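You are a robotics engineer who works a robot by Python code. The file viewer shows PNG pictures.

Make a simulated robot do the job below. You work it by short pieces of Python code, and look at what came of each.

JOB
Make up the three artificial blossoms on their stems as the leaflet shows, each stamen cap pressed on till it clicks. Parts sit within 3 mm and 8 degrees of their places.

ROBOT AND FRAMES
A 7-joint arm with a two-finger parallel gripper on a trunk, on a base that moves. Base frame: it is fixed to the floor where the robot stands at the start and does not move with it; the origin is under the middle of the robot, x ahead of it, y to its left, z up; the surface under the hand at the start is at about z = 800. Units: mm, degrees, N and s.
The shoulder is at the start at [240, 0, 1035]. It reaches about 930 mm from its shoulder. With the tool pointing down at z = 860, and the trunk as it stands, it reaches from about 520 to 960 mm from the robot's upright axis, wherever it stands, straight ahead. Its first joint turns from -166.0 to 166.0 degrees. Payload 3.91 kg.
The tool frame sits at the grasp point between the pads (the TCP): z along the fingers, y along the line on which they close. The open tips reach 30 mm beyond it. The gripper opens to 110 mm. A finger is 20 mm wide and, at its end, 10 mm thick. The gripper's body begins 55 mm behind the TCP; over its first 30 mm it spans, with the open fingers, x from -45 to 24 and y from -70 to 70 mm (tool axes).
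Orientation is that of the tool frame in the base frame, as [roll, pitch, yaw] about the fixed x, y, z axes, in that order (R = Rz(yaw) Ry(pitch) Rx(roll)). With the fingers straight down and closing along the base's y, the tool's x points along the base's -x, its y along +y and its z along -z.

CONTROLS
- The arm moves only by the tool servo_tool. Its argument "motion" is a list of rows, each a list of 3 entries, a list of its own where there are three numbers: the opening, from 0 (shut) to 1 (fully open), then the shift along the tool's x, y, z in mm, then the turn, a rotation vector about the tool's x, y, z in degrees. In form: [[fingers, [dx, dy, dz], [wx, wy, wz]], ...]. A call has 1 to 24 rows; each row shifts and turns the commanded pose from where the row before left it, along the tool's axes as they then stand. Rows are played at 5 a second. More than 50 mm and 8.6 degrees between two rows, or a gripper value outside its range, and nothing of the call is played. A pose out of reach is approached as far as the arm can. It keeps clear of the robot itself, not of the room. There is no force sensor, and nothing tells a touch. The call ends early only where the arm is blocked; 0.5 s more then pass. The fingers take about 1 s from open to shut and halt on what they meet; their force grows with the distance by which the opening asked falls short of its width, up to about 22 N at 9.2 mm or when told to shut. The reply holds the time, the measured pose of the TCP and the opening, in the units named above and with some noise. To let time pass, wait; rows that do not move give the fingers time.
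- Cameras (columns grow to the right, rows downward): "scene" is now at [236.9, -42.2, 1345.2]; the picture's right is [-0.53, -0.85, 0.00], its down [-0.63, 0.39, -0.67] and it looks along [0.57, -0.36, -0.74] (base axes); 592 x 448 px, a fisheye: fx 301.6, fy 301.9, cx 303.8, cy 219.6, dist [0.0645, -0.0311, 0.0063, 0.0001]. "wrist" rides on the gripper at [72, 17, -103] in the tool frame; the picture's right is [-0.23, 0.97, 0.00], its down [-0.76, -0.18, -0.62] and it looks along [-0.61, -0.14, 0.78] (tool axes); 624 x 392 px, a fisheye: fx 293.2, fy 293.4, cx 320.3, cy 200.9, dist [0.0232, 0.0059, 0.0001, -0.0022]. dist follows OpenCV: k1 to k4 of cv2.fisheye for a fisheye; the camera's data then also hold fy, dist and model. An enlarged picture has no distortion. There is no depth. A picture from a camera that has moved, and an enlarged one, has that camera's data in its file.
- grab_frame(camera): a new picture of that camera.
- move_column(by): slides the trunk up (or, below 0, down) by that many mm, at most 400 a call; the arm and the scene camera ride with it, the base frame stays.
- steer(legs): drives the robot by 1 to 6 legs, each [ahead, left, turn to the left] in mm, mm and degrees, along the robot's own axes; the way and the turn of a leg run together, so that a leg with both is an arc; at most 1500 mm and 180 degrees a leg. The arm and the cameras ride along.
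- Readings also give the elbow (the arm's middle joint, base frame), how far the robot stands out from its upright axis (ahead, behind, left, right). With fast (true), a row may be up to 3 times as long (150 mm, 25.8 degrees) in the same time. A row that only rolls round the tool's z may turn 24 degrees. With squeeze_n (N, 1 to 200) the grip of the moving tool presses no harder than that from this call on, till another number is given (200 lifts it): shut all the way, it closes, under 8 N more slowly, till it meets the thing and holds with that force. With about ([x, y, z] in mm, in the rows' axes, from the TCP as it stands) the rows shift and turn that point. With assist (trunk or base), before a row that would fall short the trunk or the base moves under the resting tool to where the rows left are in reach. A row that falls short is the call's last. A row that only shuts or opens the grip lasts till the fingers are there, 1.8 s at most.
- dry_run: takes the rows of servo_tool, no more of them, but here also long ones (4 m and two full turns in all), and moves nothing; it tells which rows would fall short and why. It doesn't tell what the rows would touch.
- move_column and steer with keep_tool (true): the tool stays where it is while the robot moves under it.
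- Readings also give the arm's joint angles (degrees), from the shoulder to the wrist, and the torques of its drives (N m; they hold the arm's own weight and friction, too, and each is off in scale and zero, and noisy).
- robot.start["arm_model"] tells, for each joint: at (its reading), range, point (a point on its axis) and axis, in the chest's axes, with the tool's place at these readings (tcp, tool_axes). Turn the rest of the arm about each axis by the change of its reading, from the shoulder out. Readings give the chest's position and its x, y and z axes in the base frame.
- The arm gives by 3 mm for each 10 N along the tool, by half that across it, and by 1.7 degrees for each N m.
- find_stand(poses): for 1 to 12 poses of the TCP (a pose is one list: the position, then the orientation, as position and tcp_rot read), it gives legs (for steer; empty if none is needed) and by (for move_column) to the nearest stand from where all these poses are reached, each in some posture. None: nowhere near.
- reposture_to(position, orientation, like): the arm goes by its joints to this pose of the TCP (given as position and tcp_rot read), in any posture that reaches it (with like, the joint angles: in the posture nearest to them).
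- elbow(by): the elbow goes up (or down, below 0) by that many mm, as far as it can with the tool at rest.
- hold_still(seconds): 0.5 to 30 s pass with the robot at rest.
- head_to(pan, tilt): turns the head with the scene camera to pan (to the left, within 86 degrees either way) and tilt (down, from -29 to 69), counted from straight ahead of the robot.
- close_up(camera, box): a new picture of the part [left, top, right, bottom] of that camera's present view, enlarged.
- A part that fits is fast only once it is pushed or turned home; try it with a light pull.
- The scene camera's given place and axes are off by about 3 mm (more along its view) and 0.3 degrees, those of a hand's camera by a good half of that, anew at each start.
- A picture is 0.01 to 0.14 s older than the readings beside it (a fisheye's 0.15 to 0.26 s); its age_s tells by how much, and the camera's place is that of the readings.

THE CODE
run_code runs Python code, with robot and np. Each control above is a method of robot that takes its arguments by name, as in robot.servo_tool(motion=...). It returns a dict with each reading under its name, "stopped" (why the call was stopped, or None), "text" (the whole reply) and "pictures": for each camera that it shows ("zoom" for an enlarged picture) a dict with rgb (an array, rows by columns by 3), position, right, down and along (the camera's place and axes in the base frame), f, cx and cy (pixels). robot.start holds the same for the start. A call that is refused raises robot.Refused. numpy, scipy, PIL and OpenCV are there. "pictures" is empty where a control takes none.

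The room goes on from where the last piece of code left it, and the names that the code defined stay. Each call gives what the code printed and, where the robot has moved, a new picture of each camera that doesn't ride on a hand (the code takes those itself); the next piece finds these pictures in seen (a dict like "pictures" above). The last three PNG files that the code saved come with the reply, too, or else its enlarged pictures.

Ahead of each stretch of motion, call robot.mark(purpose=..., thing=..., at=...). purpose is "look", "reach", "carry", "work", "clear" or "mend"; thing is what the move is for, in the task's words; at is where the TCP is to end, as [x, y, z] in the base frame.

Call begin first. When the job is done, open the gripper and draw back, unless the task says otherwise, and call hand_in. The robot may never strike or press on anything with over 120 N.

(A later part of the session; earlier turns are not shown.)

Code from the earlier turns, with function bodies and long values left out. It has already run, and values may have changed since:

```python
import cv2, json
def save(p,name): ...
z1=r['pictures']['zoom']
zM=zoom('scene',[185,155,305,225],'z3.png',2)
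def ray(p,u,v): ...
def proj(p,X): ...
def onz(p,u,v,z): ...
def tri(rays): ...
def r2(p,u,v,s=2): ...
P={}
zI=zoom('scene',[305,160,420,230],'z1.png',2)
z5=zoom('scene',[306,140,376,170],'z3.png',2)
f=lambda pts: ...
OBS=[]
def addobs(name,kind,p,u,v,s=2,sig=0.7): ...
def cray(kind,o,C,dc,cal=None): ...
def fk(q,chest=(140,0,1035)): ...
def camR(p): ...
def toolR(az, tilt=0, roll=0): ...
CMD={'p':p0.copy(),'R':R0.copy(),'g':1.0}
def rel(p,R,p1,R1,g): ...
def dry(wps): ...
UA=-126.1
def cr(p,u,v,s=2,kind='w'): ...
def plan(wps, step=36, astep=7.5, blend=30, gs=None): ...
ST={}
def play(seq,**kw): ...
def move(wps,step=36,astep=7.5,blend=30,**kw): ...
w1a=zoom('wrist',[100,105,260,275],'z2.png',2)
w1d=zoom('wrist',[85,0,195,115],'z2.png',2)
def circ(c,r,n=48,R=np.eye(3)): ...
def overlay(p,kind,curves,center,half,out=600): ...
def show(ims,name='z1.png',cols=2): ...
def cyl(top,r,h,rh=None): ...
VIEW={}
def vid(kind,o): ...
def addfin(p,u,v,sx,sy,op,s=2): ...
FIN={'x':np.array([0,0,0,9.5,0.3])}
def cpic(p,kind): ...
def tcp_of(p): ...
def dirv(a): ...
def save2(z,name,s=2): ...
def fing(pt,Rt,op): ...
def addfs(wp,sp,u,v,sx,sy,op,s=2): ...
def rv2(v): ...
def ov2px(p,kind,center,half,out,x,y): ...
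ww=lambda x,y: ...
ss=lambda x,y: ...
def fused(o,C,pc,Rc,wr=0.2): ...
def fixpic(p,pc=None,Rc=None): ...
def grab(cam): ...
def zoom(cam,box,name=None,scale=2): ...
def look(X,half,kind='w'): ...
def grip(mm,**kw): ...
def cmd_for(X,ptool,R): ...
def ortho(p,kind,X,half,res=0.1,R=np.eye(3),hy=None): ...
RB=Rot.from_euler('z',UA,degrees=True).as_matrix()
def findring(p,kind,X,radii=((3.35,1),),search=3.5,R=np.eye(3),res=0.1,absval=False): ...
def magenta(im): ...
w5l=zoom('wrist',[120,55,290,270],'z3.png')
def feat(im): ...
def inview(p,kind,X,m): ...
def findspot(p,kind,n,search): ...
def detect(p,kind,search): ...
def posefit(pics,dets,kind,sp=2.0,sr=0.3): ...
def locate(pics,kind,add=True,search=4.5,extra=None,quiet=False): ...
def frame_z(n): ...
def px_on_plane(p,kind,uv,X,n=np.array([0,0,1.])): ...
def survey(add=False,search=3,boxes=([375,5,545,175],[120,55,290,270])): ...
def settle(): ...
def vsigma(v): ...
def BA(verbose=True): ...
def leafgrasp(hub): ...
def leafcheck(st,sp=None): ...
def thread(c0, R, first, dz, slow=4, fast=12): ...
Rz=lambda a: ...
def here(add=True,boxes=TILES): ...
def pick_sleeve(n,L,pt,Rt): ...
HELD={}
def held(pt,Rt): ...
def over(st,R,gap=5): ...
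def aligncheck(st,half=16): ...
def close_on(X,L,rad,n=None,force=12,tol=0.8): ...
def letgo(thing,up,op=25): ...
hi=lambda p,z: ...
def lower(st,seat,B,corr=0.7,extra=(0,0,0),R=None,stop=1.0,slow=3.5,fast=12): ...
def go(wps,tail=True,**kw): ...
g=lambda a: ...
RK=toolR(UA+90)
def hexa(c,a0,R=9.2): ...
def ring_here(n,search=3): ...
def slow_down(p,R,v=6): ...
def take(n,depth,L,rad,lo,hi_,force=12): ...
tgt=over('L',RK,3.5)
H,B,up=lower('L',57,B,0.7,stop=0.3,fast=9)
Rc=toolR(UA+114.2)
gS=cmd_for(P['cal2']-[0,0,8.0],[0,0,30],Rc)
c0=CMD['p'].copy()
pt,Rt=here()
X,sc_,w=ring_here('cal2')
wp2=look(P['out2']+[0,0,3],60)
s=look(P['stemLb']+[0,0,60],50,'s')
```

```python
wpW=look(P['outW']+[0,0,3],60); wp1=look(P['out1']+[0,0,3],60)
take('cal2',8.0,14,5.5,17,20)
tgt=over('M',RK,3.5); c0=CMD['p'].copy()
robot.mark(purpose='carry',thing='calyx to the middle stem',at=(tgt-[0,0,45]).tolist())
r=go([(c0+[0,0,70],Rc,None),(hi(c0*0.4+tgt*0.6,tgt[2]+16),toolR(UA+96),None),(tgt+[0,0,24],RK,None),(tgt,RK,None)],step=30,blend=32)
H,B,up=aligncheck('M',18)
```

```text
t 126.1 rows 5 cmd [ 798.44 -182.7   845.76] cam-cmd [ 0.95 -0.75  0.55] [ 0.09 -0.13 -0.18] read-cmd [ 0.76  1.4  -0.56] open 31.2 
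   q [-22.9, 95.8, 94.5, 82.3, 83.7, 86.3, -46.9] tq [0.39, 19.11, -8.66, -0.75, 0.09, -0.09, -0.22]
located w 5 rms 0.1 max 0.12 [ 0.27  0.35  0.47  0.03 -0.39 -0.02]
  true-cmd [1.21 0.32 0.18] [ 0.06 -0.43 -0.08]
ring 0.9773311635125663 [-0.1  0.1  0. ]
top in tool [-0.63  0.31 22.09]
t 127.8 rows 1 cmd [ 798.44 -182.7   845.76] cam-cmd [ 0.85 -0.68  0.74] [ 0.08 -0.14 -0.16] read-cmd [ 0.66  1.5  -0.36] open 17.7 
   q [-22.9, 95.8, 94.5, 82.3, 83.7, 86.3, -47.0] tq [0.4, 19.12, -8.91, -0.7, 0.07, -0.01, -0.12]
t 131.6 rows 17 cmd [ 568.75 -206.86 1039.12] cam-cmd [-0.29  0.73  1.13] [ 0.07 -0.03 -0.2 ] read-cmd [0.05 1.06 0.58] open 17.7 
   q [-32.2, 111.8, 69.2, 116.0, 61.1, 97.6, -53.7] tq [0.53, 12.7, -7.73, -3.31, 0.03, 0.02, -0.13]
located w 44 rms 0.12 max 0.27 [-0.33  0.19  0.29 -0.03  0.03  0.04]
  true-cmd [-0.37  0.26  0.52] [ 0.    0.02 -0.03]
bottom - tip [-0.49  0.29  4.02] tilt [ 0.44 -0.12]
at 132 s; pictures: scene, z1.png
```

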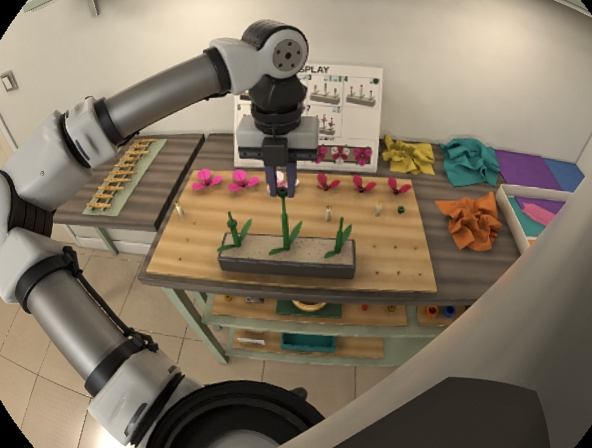

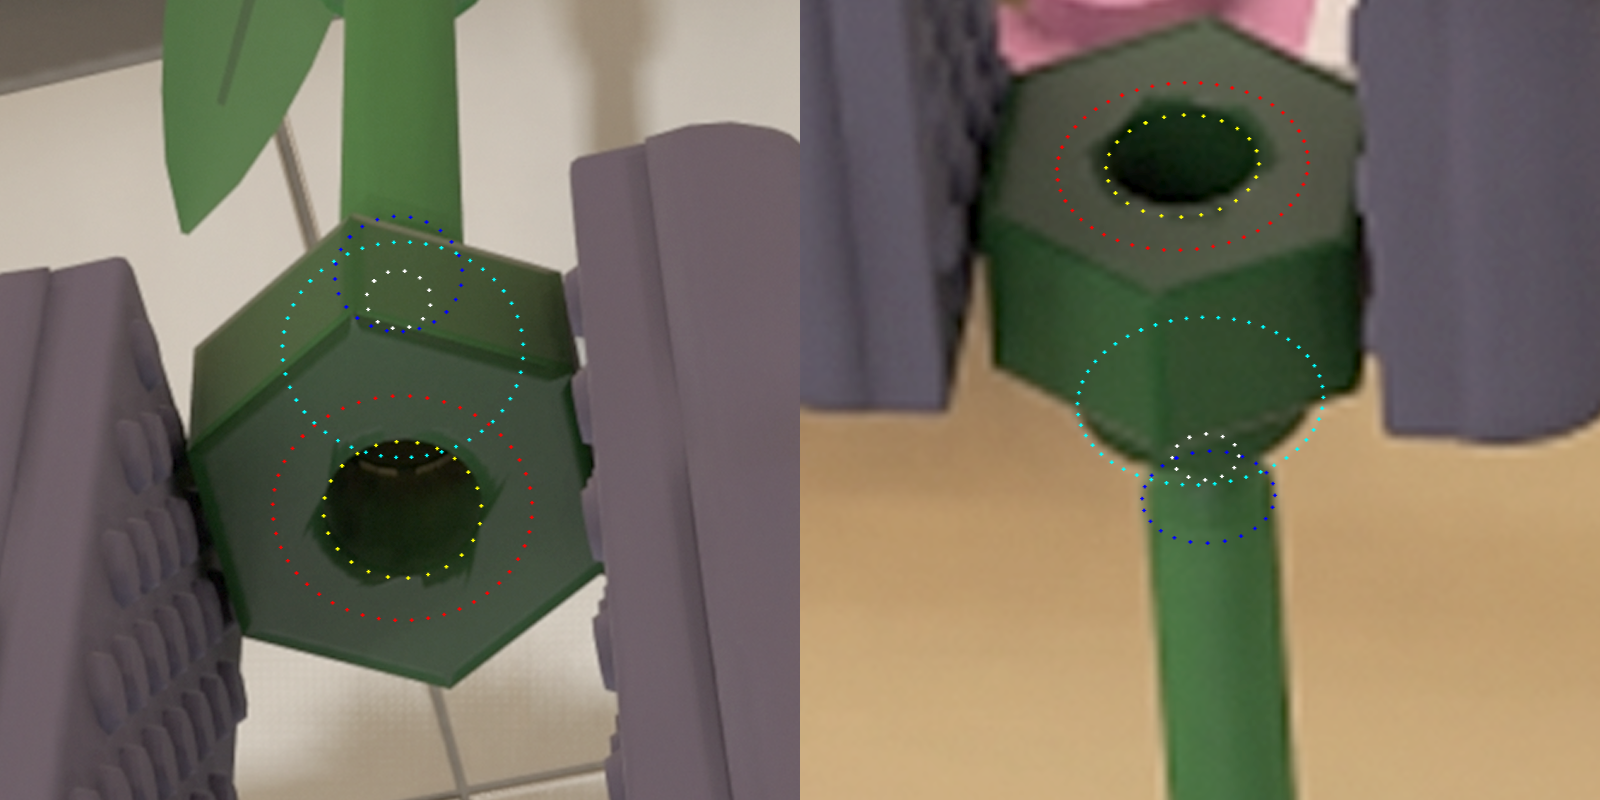

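```python
H,B,up=lower('M',97,B,0.6,stop=0.3,fast=9)
e=B-P['stemMb']-[0,0,97]; assert abs(e[2])<2 and np.hypot(e[0],e[1])<1.2,e
import shutil; shutil.copy('z1.png','z2.png')
letgo('calyx on the middle stem',50,31)
Rc=toolR(UA+77.3); gS=cmd_for(P['cal3']-[0,0,8.0],[0,0,30],Rc); c0=CMD['p'].copy()
robot.mark(purpose='reach',thing='calyx',at=gS.tolist())
r=go([(hi(c0,1056),RK,None),(hi(c0*0.2+gS*0.8,985),toolR(UA+80),None),(gS+[0,0,70],Rc,None),(gS+[0,0,22],Rc,None)],step=32,blend=25)
ST['V']=np.zeros(6); pt,Rt=here()
X,sc_,w=ring_here('cal3'); print(sc_,X-P['cal3'],'in tool',Rt.T@(X-pt))
wi3=look(P['in3']+[0,0,8],50); save2(wi3,'z3.png'); wi2=look(P['in2']+[0,0,8],50); wi1=look(P['in1']+[0,0,8],50); wc3=look(P['cap3top']-[0,0,20],30); wc2=look(P['cap2top']-[0,0,20],30)
s=look(P['stemMb']+[0,0,100],50,'s')
show([overlay(w,'w',[hexa(X,17.3),hexa(X-[0,0,9.5],17.3)],X,20,600),overlay(s,'s',[hexa(P['stemMb']+[0,0,111],30)],P['stemMb']+[0,0,100],40,600),cv2.resize(wi2['rgb'],(600,600)),cv2.resize(wi1['rgb'],(600,600))])
```

```text
t 134.6 rows 11 cmd [ 569.04 -207.04  992.91] cam-cmd [ 0.03 -0.85  0.04] [ 0.02  0.13 -0.12] read-cmd [-1.24 -0.26  0.89] open 17.6 
   q [-32.4, 109.0, 74.0, 119.8, 65.5, 93.5, -54.7] tq [0.57, 12.12, -7.67, -2.62, 0.01, -0.01, -0.16]
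located w 42 rms 0.11 max 0.31 [ 0.16  0.77  0.17 -0.12  0.08  0.02]
  true-cmd [0.06 0.36 0.13] [-0.1   0.14 -0.02]
bottom - seat [ 0.16  0.15 -0.08]
t 135.9 rows 1 cmd [ 569.04 -207.04  992.91] cam-cmd [ 0.01 -0.91 -0.03] [ 0.04  0.15 -0.13] read-cmd [-1.24 -0.26  0.89] open 31.8 
   q [-32.4, 109.0, 74.0, 119.8, 65.5, 93.5, -54.7] tq [0.48, 12.56, -7.8, -2.76, 0.03, -0.04, -0.14]
t 139.9 rows 19 cmd [ 548.81 -522.36  867.83] cam-cmd [ 0.09 -0.89  2.5 ] [-0.13 -0.22 -0.02] read-cmd [ 0.29 -1.64  0.67] open 31.8 
   q [21.4, 101.2, 98.2, 76.9, 77.5, 84.6, -48.2] tq [0.54, 19.47, -8.41, -1.37, 0.14, -0.09, -0.15]
located w 8 rms 0.23 max 0.46 [-0.86  1.    0.95 -0.37 -0.71  0.23]
  true-cmd [ 0.25 -0.01  0.59] [-0.42 -0.78  0.23]
0.9823676380203352 [-0.2  0.2  0. ] in tool [-1.1   0.44 44.57]
at 140 s; pictures: scene, z2.png, z3.png, z1.png
```

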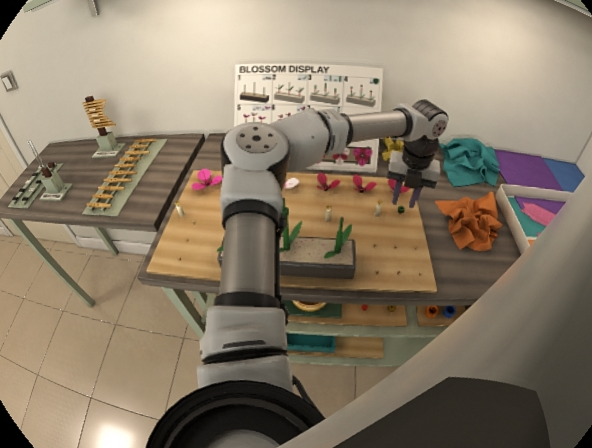

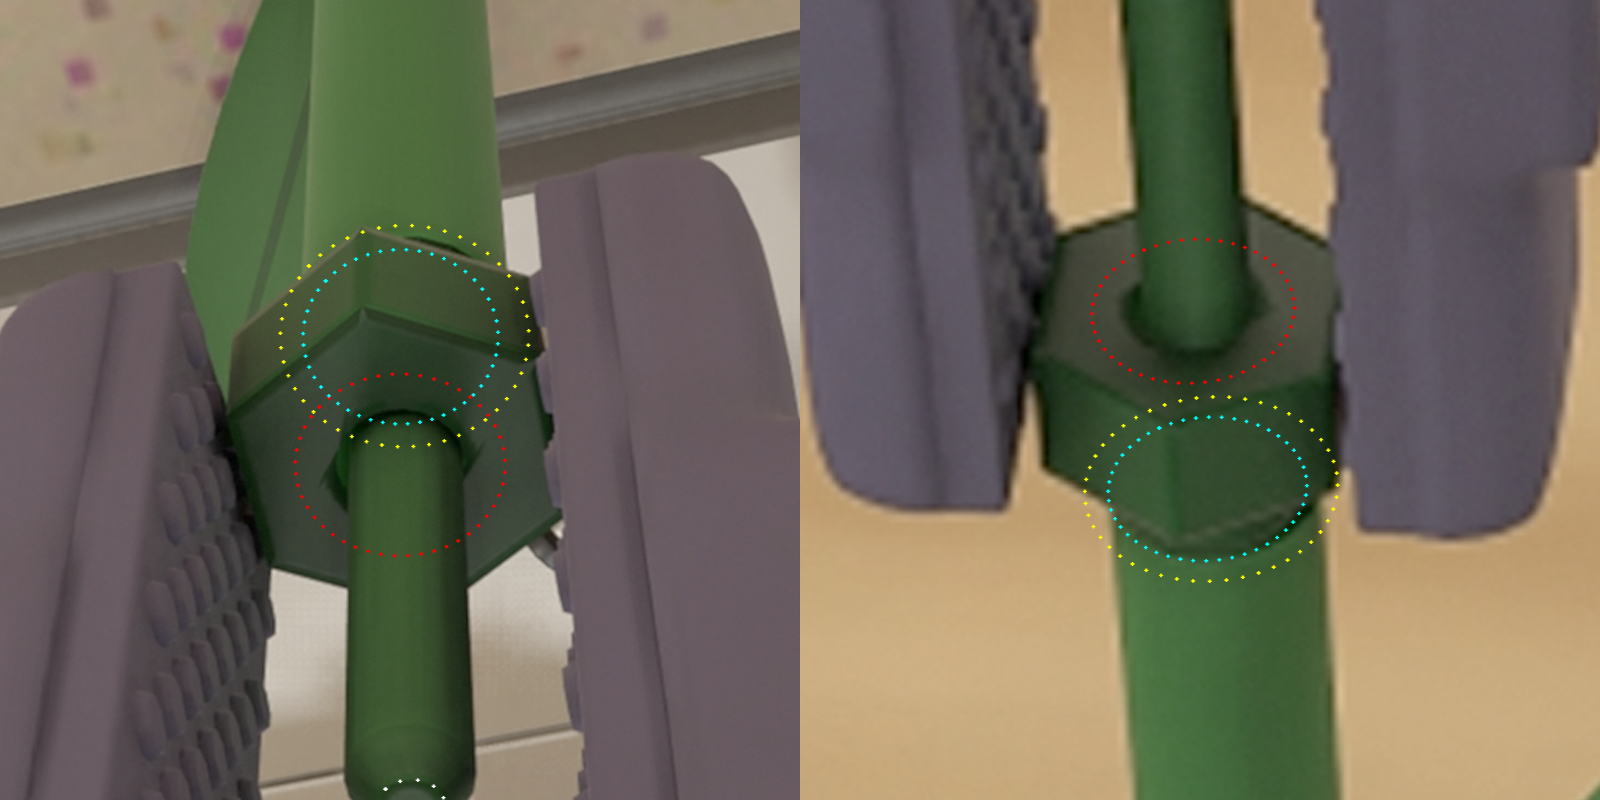

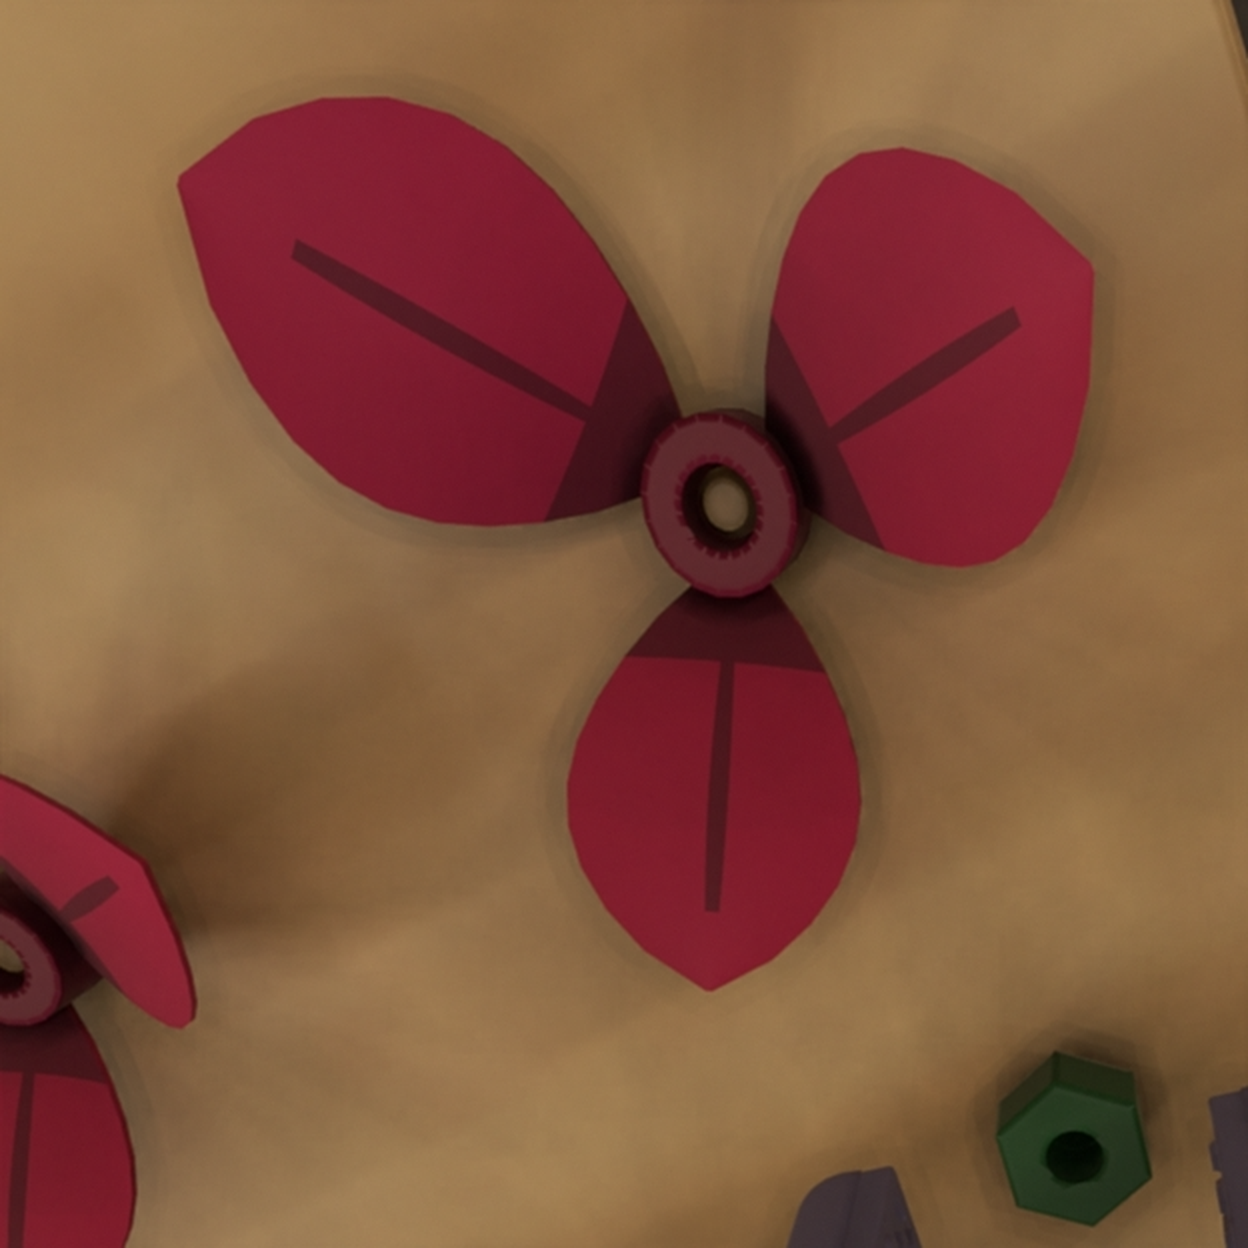

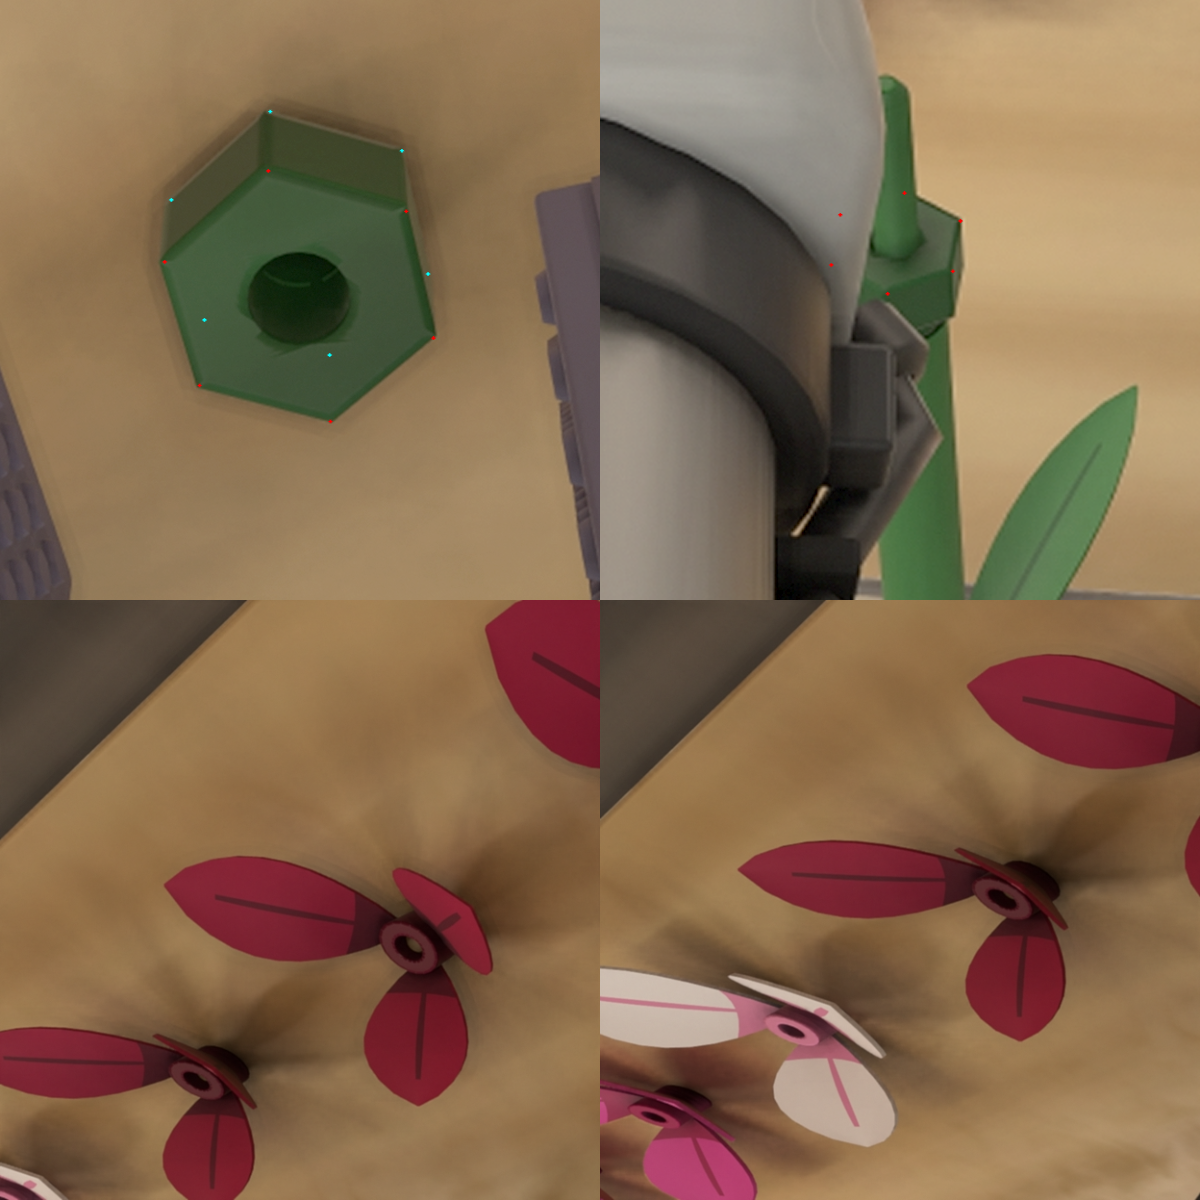

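```python
key=vid('w',w['position'])
for nm,pp in[('in3',wi3),('in2',wi2),('in1',wi1)]:
    X,sc_=findring(pp,'w',P[nm],search=3); print(nm,sc_,X-P[nm])
    if sc_>0.5:
        OBS[:]=[o for o in OBS if not(o[0]==nm and vid(o[1],o[2])==key)]; addobs(nm,'w',pp,*proj(cpic(pp,'w'),X),s=1,sig=0.5)
OBS[:]=[o for o in OBS if not(o[0]=='in2' and o[2][2]>1200 and o[1]=='w')]
BA(['cal3','in','out','stem','cap'])
pt,Rt=tcp_of(w); ST['off']=pt-Rt@FIN['x'][:3]-CMD['p']; ST['V']=VIEW[key].copy()
take('cal3',8.0,14,5.5,17,20)
tgt=over('R',RK,3.5); c0=CMD['p'].copy()
robot.mark(purpose='carry',thing='calyx to the right stem',at=(tgt-[0,0,45]).tolist())
r=go([(c0+[0,0,75],Rc,None),(hi(c0*0.45+tgt*0.55,tgt[2]+16),toolR(UA+86),None),(tgt+[0,0,24],RK,None),(tgt,RK,None)],step=30,blend=32)
H,B,up=aligncheck('R',18)
```

```text
in3 0.9899636333099306 [0.1 0.  0. ]
in2 0.8488131985031677 [-0.4 -0.2  0. ]
in1 0.9334999844205144 [0.1 0.2 0. ]
cal {'s': array([ 1.04, -3.99, -0.22,  0.08, -0.42, -0.17]), 'w': array([-0.3 , -1.07,  1.44,  0.05,  0.05,  0.1 ])} chi 191.4 686
fin [-0.31  0.24  0.31  9.56  0.92] [0.06 0.09 0.07 0.01 0.08 0.26 0.08 0.15 0.14 0.13 0.08 0.2  0.11 0.35 0.34 0.1  0.05 0.31 0.09 0.48 0.3 ]
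[617.0, -263.2, 1142.3] [-0.22  0.08  0.14 -0.02  0.05  0.01]
[617.4, -263.6, 1095.9] [ 0.08  0.33 -0.02 -0.04  0.08 -0.02]
[583.5, -588.1, 971.4] [ 0.62 -0.33  0.89  0.02 -0.1   0.18]
cal3 [ 548.16 -522.12  823.57] [0.11 0.19 0.34 0.13 0.02]
cap1top [834.92 -44.86 852.73] [0.18 0.34 0.1  0.35]
cap2top [ 624.41 -350.33  852.66] [0.39 0.07 0.12]
cap3top [ 574.06 -463.76  852.7 ] [0.03 0.18]
in1 [ 717.36 -408.23  819.64] [0.5  0.33 0.26 0.32 0.23 0.2  0.32 0.39 0.2  0.18 0.44 0.33 0.18]
in1_tipR [ 695.75 -438.32  839.65] [0.56 0.08]
in2 [ 661.58 -485.45  819.62] [0.24 0.23 0.19]
in3 [ 605.99 -562.02  819.67] [0.17 0.04 0.26 0.31 0.05]
out1 [ 911.39 -141.94  819.49] [0.12 0.07 0.25 0.17 0.06 0.21 0.03 0.14 0.14 0.13 0.06 0.18 0.09 0.07 0.03 0.1  0.1  0.08 0.1  0.33 0.3  0.17 0.22 0.08 0.39]
out2 [ 849.77 -226.68  819.51] [0.24 0.1  0.21 0.11 0.11 0.38 0.04 0.07 0.12 0.28 0.03 0.21 0.13 0.18 0.17 0.09 0.04 0.32 0.07 0.03 0.01 0.23 0.23]
out2_tipB [ 898.76 -231.81  829.91] [0.52 0.16]
out2_tipL [ 830.46 -181.86  829.94] [0.77 0.32]
out2_tipR [ 820.84 -266.58  829.9 ] [0.06 0.02]
outW [ 788.13 -311.54  819.49] [0.25 0.08 0.08 0.03 0.07 0.13 0.16 0.14 0.14 0.14 0.07 0.07 0.07 0.11 0.07 0.07 0.1 ]
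outW_tipL [ 767.91 -266.66  829.85] [0.17 0.19 0.4 ]
outW_tipR [ 759.34 -351.67  829.92] [0.13 0.04]
stemL [ 627.79 -124.36  958.8 ] [0.51 0.27 0.02]
stemLb [ 627.79 -124.36  859.71] [0.27 0.07 0.12]
stemM [ 567.82 -206.67  999.1 ] [0.38 0.24 0.14]
stemMb [ 567.81 -206.67  859.71] [0.23 0.28 0.11]
stemR [ 508.12 -289.11  958.8 ] [0.22 0.26 0.01]
stemRb [ 508.11 -289.11  859.71] [0.4  0.45 0.17]
t 141.8 rows 5 cmd [ 548.2  -521.89  845.22] cam-cmd [-1.12 -0.13 -0.37] [-0.   -0.38 -0.06] read-cmd [ 0.1  -1.01 -0.42] open 31.8 
   q [21.4, 99.5, 99.5, 77.5, 78.9, 82.8, -48.7] tq [1.18, 19.25, -8.32, -1.15, 0.14, -0.11, -0.19]
located w 6 rms 0.08 max 0.14 [ 0.38 -0.43  0.28  0.   -0.15  0.19]
  true-cmd [ 0.24 -0.59  0.16] [ 0.   -0.29  0.16]
ring 0.9664987823461388 [-0.1  0.1  0. ]
top in tool [-0.36 -0.17 21.5 ]
t 143.5 rows 1 cmd [ 548.2  -521.89  845.22] cam-cmd [-1.07 -2.28  0.41] [ 0.1   0.04 -0.15] read-cmd [-0.2  -1.31 -0.52] open 17.4 
   q [21.6, 99.4, 99.5, 77.1, 78.6, 83.0, -48.3] tq [0.54, 19.73, -8.38, -1.61, 0.01, 0.0, -0.15]
t 147.2 rows 17 cmd [ 508.81 -289.31  998.11] cam-cmd [ 0.9   0.35 -0.13] [ 0.12 -0.03 -0.1 ] read-cmd [ 1.59  0.11 -0.81] open 17.4 
   q [-16.8, 109.1, 74.1, 118.4, 65.7, 94.1, -69.0] tq [0.07, 12.31, -7.72, -2.51, 0.11, -0.1, -0.14]
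located w 42 rms 0.11 max 0.35 [ 0.73 -0.02 -0.65  0.05  0.01 -0.05]
  true-cmd [ 1.02  0.19 -0.55] [ 0.09  0.   -0.09]
bottom - tip [0.95 0.23 2.95] tilt [ 0.29 -0.03]
at 148 s; pictures: scene, z1.png
```

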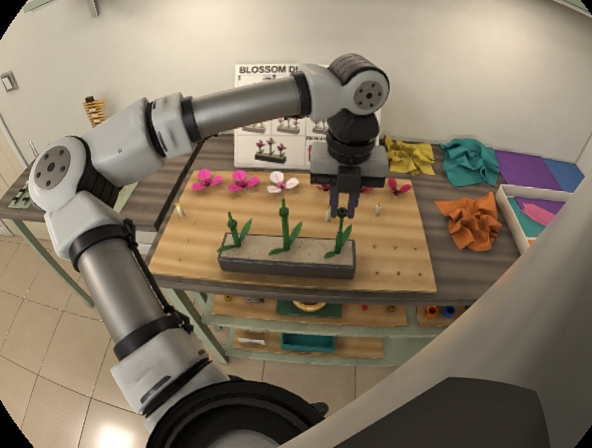

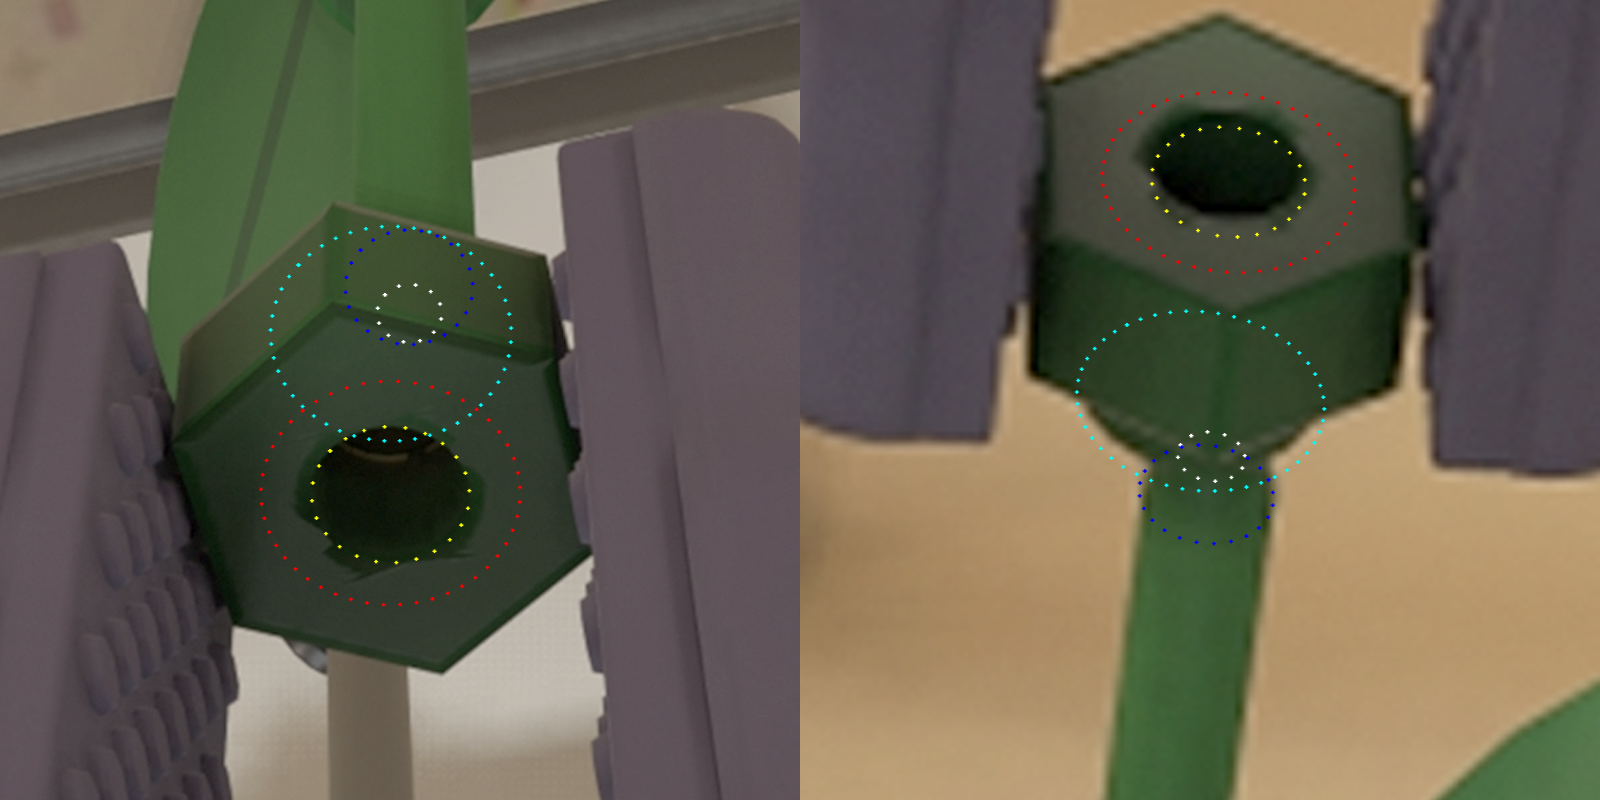

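```python
H,B,up=lower('R',57,B,0.65,stop=0.3,fast=9)
def T2(*obs): return tri([ray(cpic(p,k),(u+.5)/2-.5,(v+.5)/2-.5) for p,k,u,v in obs])
def rep(name,hub,*obs):
    X,e=T2(*obs); q=RB.T@(X-hub); print(name,'r %.1f ang %.1f z %.1f'%(np.hypot(q[0],q[1]),np.degrees(np.arctan2(q[1],q[0])),q[2]),q,np.round(e,2))
h=P['out2']
rep('rib0',h,(wp2,'w',706,500),(w1a,'w',375,338),(zM,'s',645,544))
rep('rib1',h,(wp2,'w',968,567),(w1a,'w',319,201),(zM,'s',731,527))
rep('tip',h,(wp2,'w',1061,595),(w1a,'w',303,152),(zM,'s',762,522))
rep('band+',h,(wp2,'w',756,348),(w1a,'w',314,349))
rep('band-',h,(wp2,'w',670,638),(w1a,'w',424,322))
rep('rib0 L',h,(wp2,'w',474,590),(w1a,'w',446,433),(w5l,'w',656,273))
rep('rib1 L',h,(wp2,'w',323,801),(w1a,'w',513,461),(w5l,'w',647,354))
rep('tip L',h,(wp2,'w',277,869),(w1a,'w',546,473),(w5l,'w',643,386))
h=P['in3']
rep('i rib0',h,(wi3,'w',833,436),(zI,'s',968,555))
rep('i rib1',h,(wi3,'w',1018,316),(zI,'s',1048,521))
rep('i tip',h,(wi3,'w',1094,269),(zI,'s',1082,512))
rep('i rib0 B',h,(wi3,'w',588,414),(zI,'s',894,526))
rep('i rib1 B',h,(wi3,'w',294,249),(zI,'s',864,448))
rep('i tip B',h,(wi3,'w',178,184),(zI,'s',851,423))
show([cv2.resize(wi1['rgb'],(900,900),interpolation=cv2.INTER_CUBIC),cv2.resize(wpW['rgb'],(900,900),interpolation=cv2.INTER_CUBIC)],'z2.png')
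```

```text
t 150.3 rows 11 cmd [ 508.19 -289.46  953.37] cam-cmd [ 0.35 -0.01 -0.19] [-0.28 -0.04 -0.23] read-cmd [ 0.61  0.36 -0.07] open 17.4 
   q [-17.0, 106.5, 78.9, 121.8, 70.3, 90.1, -70.3] tq [0.34, 12.54, -7.1, -1.12, -0.39, 0.4, -0.17]
located w 40 rms 0.09 max 0.28 [ 0.09  0.8  -0.08 -0.05  0.03  0.01]
  true-cmd [ 0.15  0.71 -0.1 ] [-0.14  0.02 -0.07]
bottom - seat [-0.53  0.46  0.75]
rib0 r 14.4 ang -0.1 z -0.2 [14.35 -0.02 -0.16] [0.1  0.35 0.29]
rib1 r 40.2 ang 0.2 z 8.2 [40.21  0.12  8.16] [0.17 0.15 0.13]
tip r 49.4 ang -0.2 z 10.7 [49.36 -0.16 10.74] [0.26 0.28 0.09]
band+ r 19.5 ang 41.1 z 0.6 [14.69 12.8   0.56] [0.12 0.12]
band- r 19.4 ang -41.0 z 0.9 [ 14.63 -12.74   0.88] [0.02 0.02]
rib0 L r 14.4 ang -120.3 z -1.3 [ -7.28 -12.45  -1.3 ] [0.22 0.31 0.43]
rib1 L r 40.1 ang -119.8 z 8.6 [-19.93 -34.74   8.6 ] [0.16 0.1  0.22]
tip L r 49.1 ang -119.9 z 11.0 [-24.48 -42.61  10.97] [0.41 0.42 0.56]
i rib0 r 12.1 ang 0.7 z 1.9 [12.12  0.14  1.88] [0.14 0.14]
i rib1 r 30.2 ang 0.7 z 14.6 [30.19  0.39 14.59] [0.55 0.55]
i tip r 37.1 ang 0.1 z 18.7 [37.12  0.05 18.71] [0.14 0.14]
i rib0 B r 12.1 ang 119.6 z 1.8 [-6.   10.55  1.83] [0.05 0.05]
i rib1 B r 30.5 ang 120.0 z 15.5 [-15.28  26.44  15.5 ] [0.46 0.46]
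i tip B r 37.0 ang 120.5 z 19.3 [-18.76  31.85  19.34] [0.31 0.31]
at 151 s; pictures: scene, z1.png, z2.png
```

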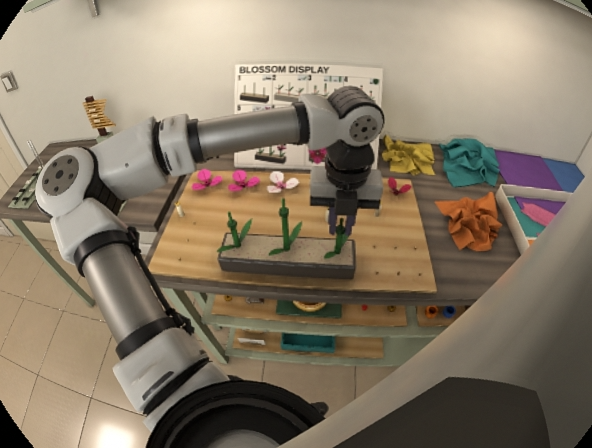

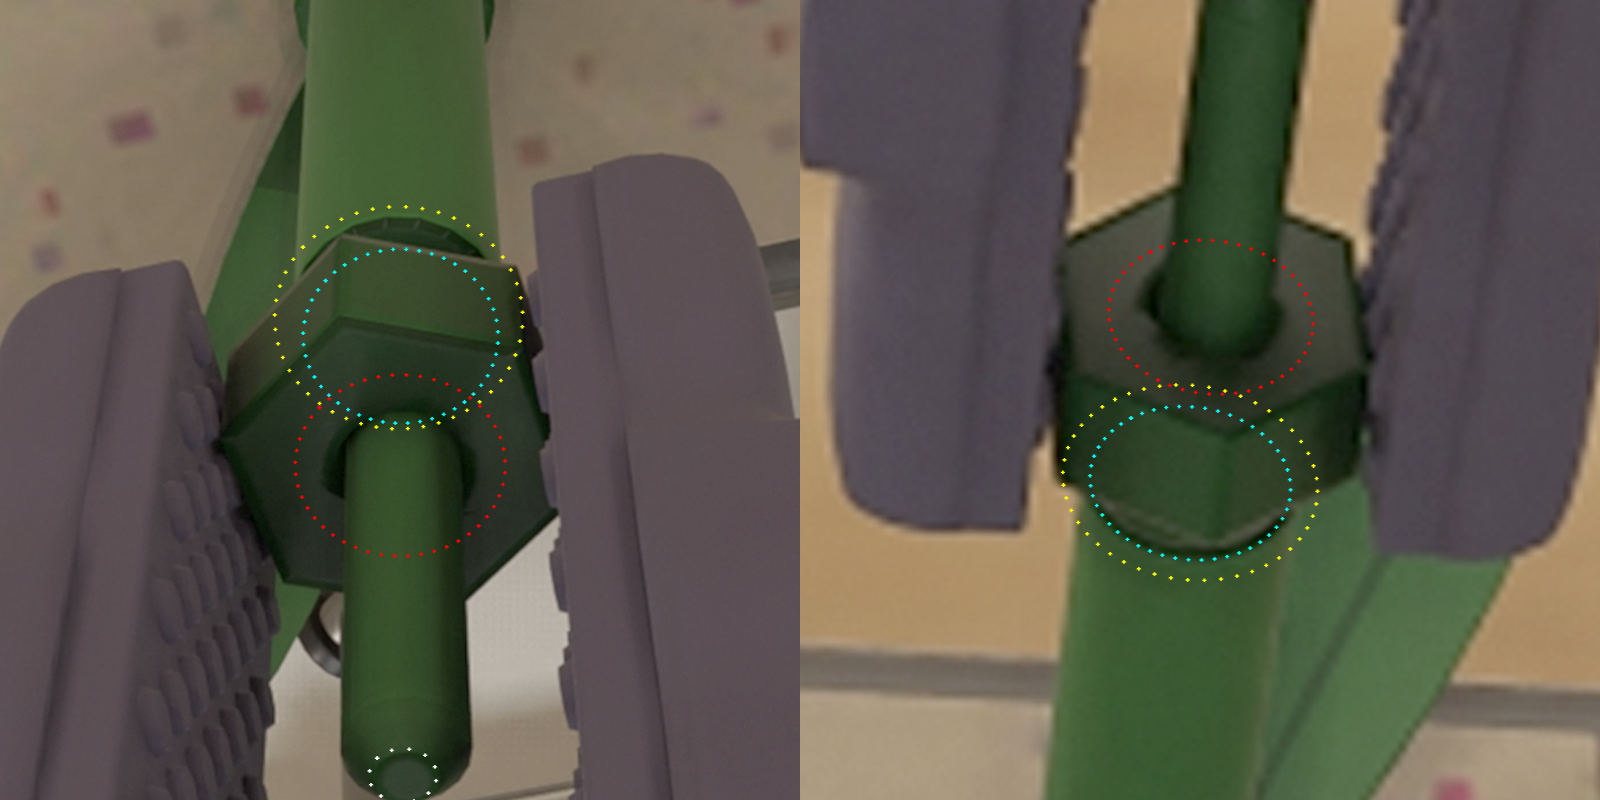

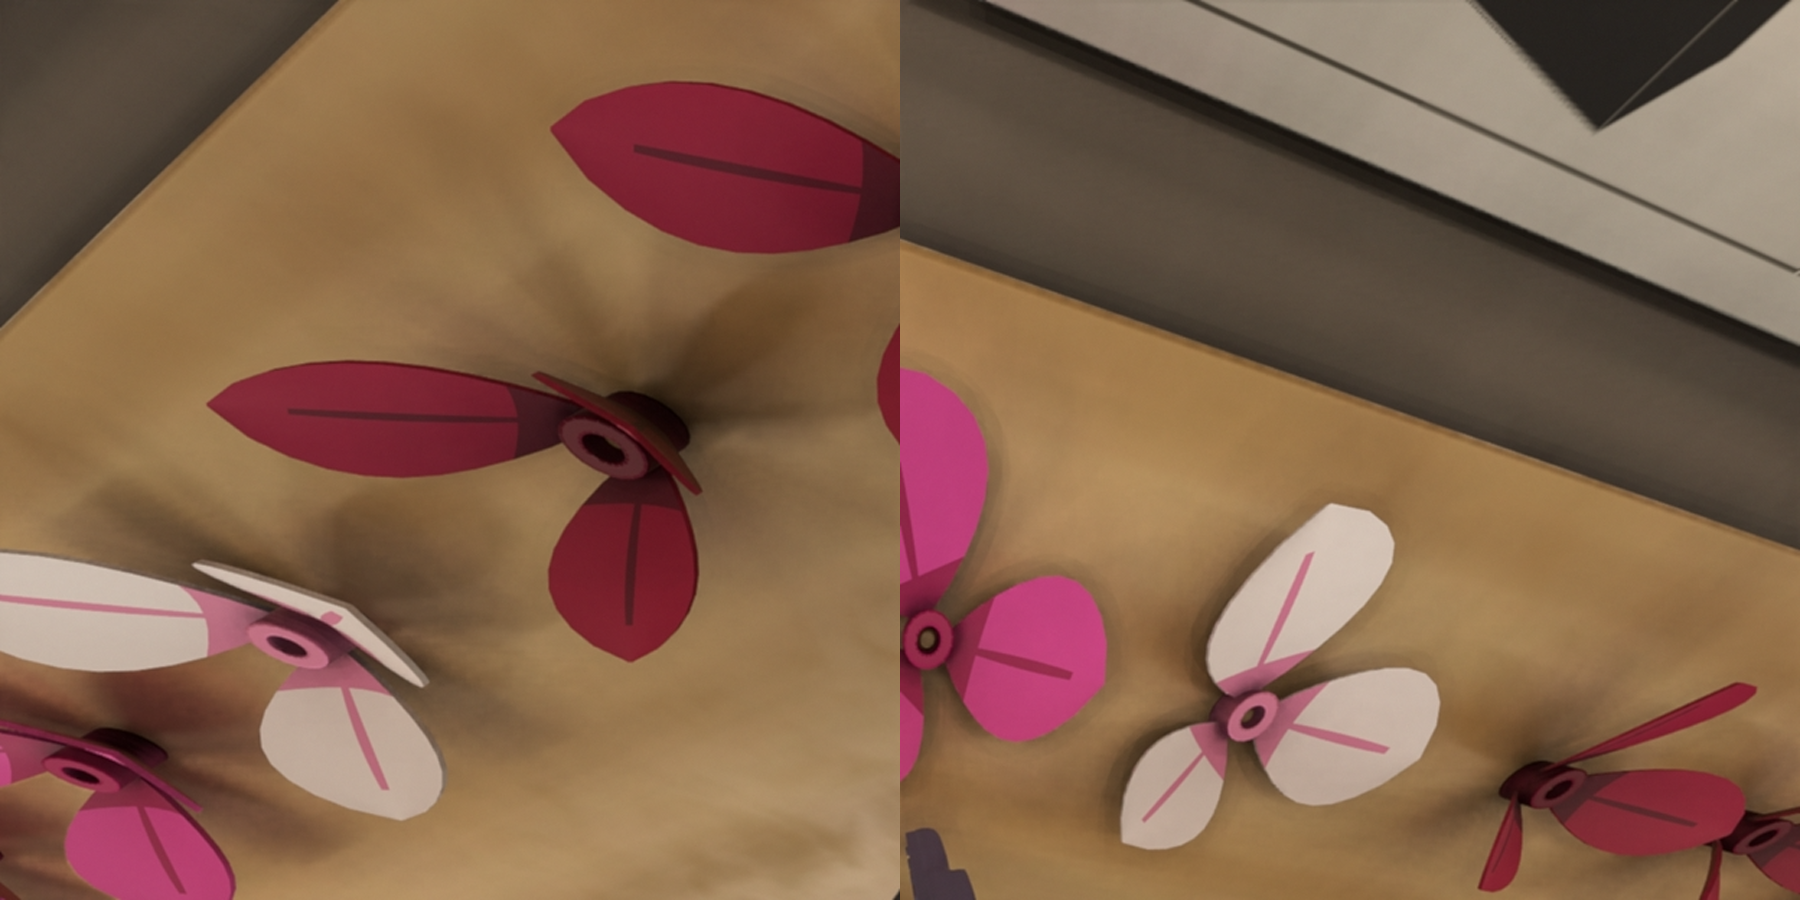

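```python
def surf(kind,r_,w_):
    return (-0.4+(r_-14.4)*0.325+w_**2*0.006) if kind=='o' else (1.85+(r_-12.1)*0.70+w_**2*0.008)
def outline(p,hub,kind,ang,rmax):
    q=cpic(p,'w'); rs=np.arange(8,rmax+1,1.0); ws=np.arange(-24,24,0.1); out=[]
    for r_ in rs:
        W=hub+r_*dirv(UA+ang)+np.outer(ws,dirv(UA+ang+90))+np.outer(surf(kind,r_,ws),[0,0,1])
        uv=proj(q,W).astype(np.float32); c=cv2.remap(p['rgb'],uv[None,:,0],uv[None,:,1],cv2.INTER_LINEAR)[0].astype(float)
        m=c[:,1]/(c[:,0]+1)<0.55; i=len(ws)//2
        if not m[i]: break
        a=i
        while a>0 and m[a-1]: a-=1
        b=i
        while b<len(ws)-1 and m[b+1]: b+=1
        out.append((r_,-ws[a],ws[b]))
    return np.array(out)
OUT={}
for kind,p,hub,angs,rm in[('o',wp2,P['out2'],(0,240),50),('i',wi3,P['in3'],(0,120,240),38)]:
    os_=[outline(p,hub,kind,a,rm) for a in angs]; n=min(len(o) for o in os_)
    hw=np.median(np.concatenate([o[:n,1:] for o in os_],1),1); rr=os_[0][:n,0]; OUT[kind]=(rr,hw)
    print(kind,list(zip(rr[::2].tolist(),np.round(hw[::2],1).tolist())))
    d=rr*0.5+hw*0.866; gap=rr*0.866-hw*0.5
    for g_ in(8,9,9.6,10,11,12):
        k=np.interp(g_,gap,np.arange(n)); print('  half gap',g_,'depth %.1f'%np.interp(k,np.arange(n),d),'z %.1f'%np.interp(k,np.arange(n),surf(kind,rr,hw)))
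w=ST['wv']; angs=[]
for x,y in[(339,316),(220,440),(285,581),(557,512),(520,351)]:
    q=RB.T@(px_on_plane(w,'w',ov2px(w,'w',ST['c'],ST['half'],800,x,y),H)-H); angs.append(np.degrees(np.arctan2(q[1],q[0]))%60)
print(np.round(angs,1))
```

```text
o [(8.0, 6.1), (10.0, 8.6), (12.0, 10.6), (14.0, 12.5), (16.0, 14.2), (18.0, 15.7), (20.0, 16.9), (22.0, 17.9), (24.0, 18.8), (26.0, 19.3), (28.0, 19.7), (30.0, 19.5), (32.0, 19.4), (34.0, 18.6), (36.0, 17.8), (38.0, 16.4), (40.0, 14.9), (42.0, 12.8), (44.0, 10.4), (46.0, 7.2), (48.0, 2.8)]
  half gap 8 depth 23.1 z 2.5
  half gap 9 depth 24.8 z 3.2
  half gap 9.6 depth 25.7 z 3.6
  half gap 10 depth 26.3 z 3.9
  half gap 11 depth 27.8 z 4.6
  half gap 12 depth 28.8 z 5.1
i [(8.0, 5.2), (10.0, 7.3), (12.0, 9.2), (14.0, 10.7), (16.0, 11.9), (18.0, 12.9), (20.0, 13.4), (22.0, 13.7), (24.0, 13.5), (26.0, 12.8), (28.0, 11.9), (30.0, 10.4), (32.0, 8.5), (34.0, 6.2), (36.0, 2.6)]
  half gap 8 depth 18.4 z 5.8
  half gap 9 depth 19.9 z 7.1
  half gap 9.6 depth 20.6 z 7.8
  half gap 10 depth 21.1 z 8.2
  half gap 11 depth 21.9 z 9.2
  half gap 12 depth 22.7 z 10.1
[36.  36.7 35.7 28.3 35. ]
at 151 s; pictures: none, as the robot has not moved
```

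```python
O=P['stemMb']*[1,1,0]
bl,e=T2((zM,'s',517,381),(w1a,'w',107,736)); print(RB.T@(bl-O),e)
for a,b in[((236,581),(151,634)),((570,595),(124,358)),((908,609),(99,90))]:
    X,e=T2((z5,'s')+a,(w1d,'w')+b); print(RB.T@(X-O),e)
print('top left',RB.T@(px_on_plane(z1,'s',(44,113),bl,dirv(UA))-O))
for n in['out1','out2','outW','in1','in2','in3','cap1top','cap2top','cap3top']: print(n,RB.T@(P[n]-O))
```

```text
[-198.52  334.26  800.76] [0.7837314644067859, 0.7837314644068201]
[ 47.38 354.52 845.03] [0.1623625632367934, 0.16236256323677412]
[111.68 354.43 845.08] [0.19659757456134938, 0.1965975745614537]
[176.25 354.55 844.91] [0.12668831725349708, 0.12668831725355623]
top left [-198.52  488.67 1060.66]
out1 [-254.74  239.48  819.49]
out2 [-149.97  239.61  819.51]
outW [-45.08 239.81 819.49]
in1 [ 74.74 239.6  819.64]
in2 [170.   240.02 819.62]
in3 [264.62 240.22 819.67]
cap1top [-288.12  120.48  852.73]
cap2top [ 82.72 130.38 852.66]
cap3top [204.04 156.53 852.7 ]
at 151 s; pictures: none, as the robot has not moved
```

```python
play([(CMD['p']+[0.3,-0.3,-0.7],toolR(UA+84),0.0)])
letgo('calyx on the right stem',50,31)
RP=toolR(UA+90); U=dirv(UA); Vv=dirv(UA+90)
GEO={'o':dict(off=11.65,depth=3.5,open=88,tip=(49.3,10.8),w=75.3),'i':dict(off=8.1,depth=-2.0,open=70,tip=(37.1,19.0),w=57.8)}
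def petal_grasp(n,k): return cmd_for(P[n]+GEO[k]['off']*U-[0,0,GEO[k]['depth']],[0,0,30],RP)
gS=petal_grasp('out2','o'); c0=CMD['p'].copy()
robot.mark(purpose='reach',thing='pink outer petal ring',at=gS.tolist())
r=go([(hi(c0,1016),toolR(UA+84),36),(hi(c0+70*Vv-25*U,1012),RP,50),(hi(gS,950),RP,88),(gS+[0,0,60],RP,88),(gS+[0,0,24],RP,88)],step=30,blend=25)
save(grab('wrist'),'z2.png')
ST['V']=np.zeros(6); pt,Rt=here()
X,sc_,w=ring_here('out2'); print(sc_,X-P['out2'],'in tool',Rt.T@(X-pt))
def petal_curves(hub,k,a0,Rm=np.eye(3)):
    rr,hw=OUT[k]; L=[]
    for a in(a0,a0+120,a0+240):
        pts=[r_*dirv(UA+a)+sg*w_*dirv(UA+a+90)+[0,0,surf(k,r_,w_)] for r_,w_ in zip(rr[::2],hw[::2]) for sg in(-1,1)]+[GEO[k]['tip'][0]*dirv(UA+a)+[0,0,GEO[k]['tip'][1]]]
        L.append(hub+np.array(pts)@Rm.T)
    return [np.vstack(L),circ(hub,3.35,20,Rm)]
w=look(X,70); s=look(X+[0,0,10],75,'s')
show([overlay(w,'w',petal_curves(X,'o',0)+fing(pt,Rt,r['opening']),X,70,800),overlay(s,'s',petal_curves(X,'o',0)+fing(pt,Rt,r['opening']),X+[0,0,10],70,800)])
```

```text
t 151.4 rows 1 cmd [ 508.49 -289.76  952.67] cam-cmd [-0.04  0.34 -0.89] [-0.34 -0.06 -0.22] read-cmd [-0.29  1.36 -0.97] open 17.4 
   q [-16.8, 105.7, 78.7, 121.9, 70.9, 90.6, -64.6] tq [0.58, 12.55, -7.83, -1.61, 0.06, 0.26, -0.16]
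t 152.1 rows 1 cmd [ 508.49 -289.76  952.67] cam-cmd [-0.09  0.39 -0.88] [-0.32 -0.07 -0.26] read-cmd [-0.29  1.46 -1.07] open 31.4 
   q [-16.8, 105.7, 78.7, 121.9, 70.9, 90.6, -64.5] tq [0.71, 13.08, -7.89, -2.25, 0.02, -0.01, -0.16]
t 156.4 rows 21 cmd [ 843.3  -236.08  870.32] cam-cmd [ 0.54 -1.57  0.71] [ 0.08 -0.04 -0.33] read-cmd [ 0.5  -1.42  1.18] open 87.9 
   q [-10.1, 95.4, 92.0, 63.1, 84.3, 90.7, -16.6] tq [0.01, 21.32, -7.57, -0.37, 0.07, -0.09, -0.08]
located w 6 rms 0.08 max 0.13 [ 0.22 -1.06 -0.23  0.04 -0.1  -0.05]
  true-cmd [ 0.66 -1.22 -0.09] [ 0.07 -0.12 -0.17]
0.9947682035378909 [-0.1  0.   0. ] in tool [ -1.41 -12.08  50.44]
at 157 s; pictures: scene, z2.png, z1.png
```

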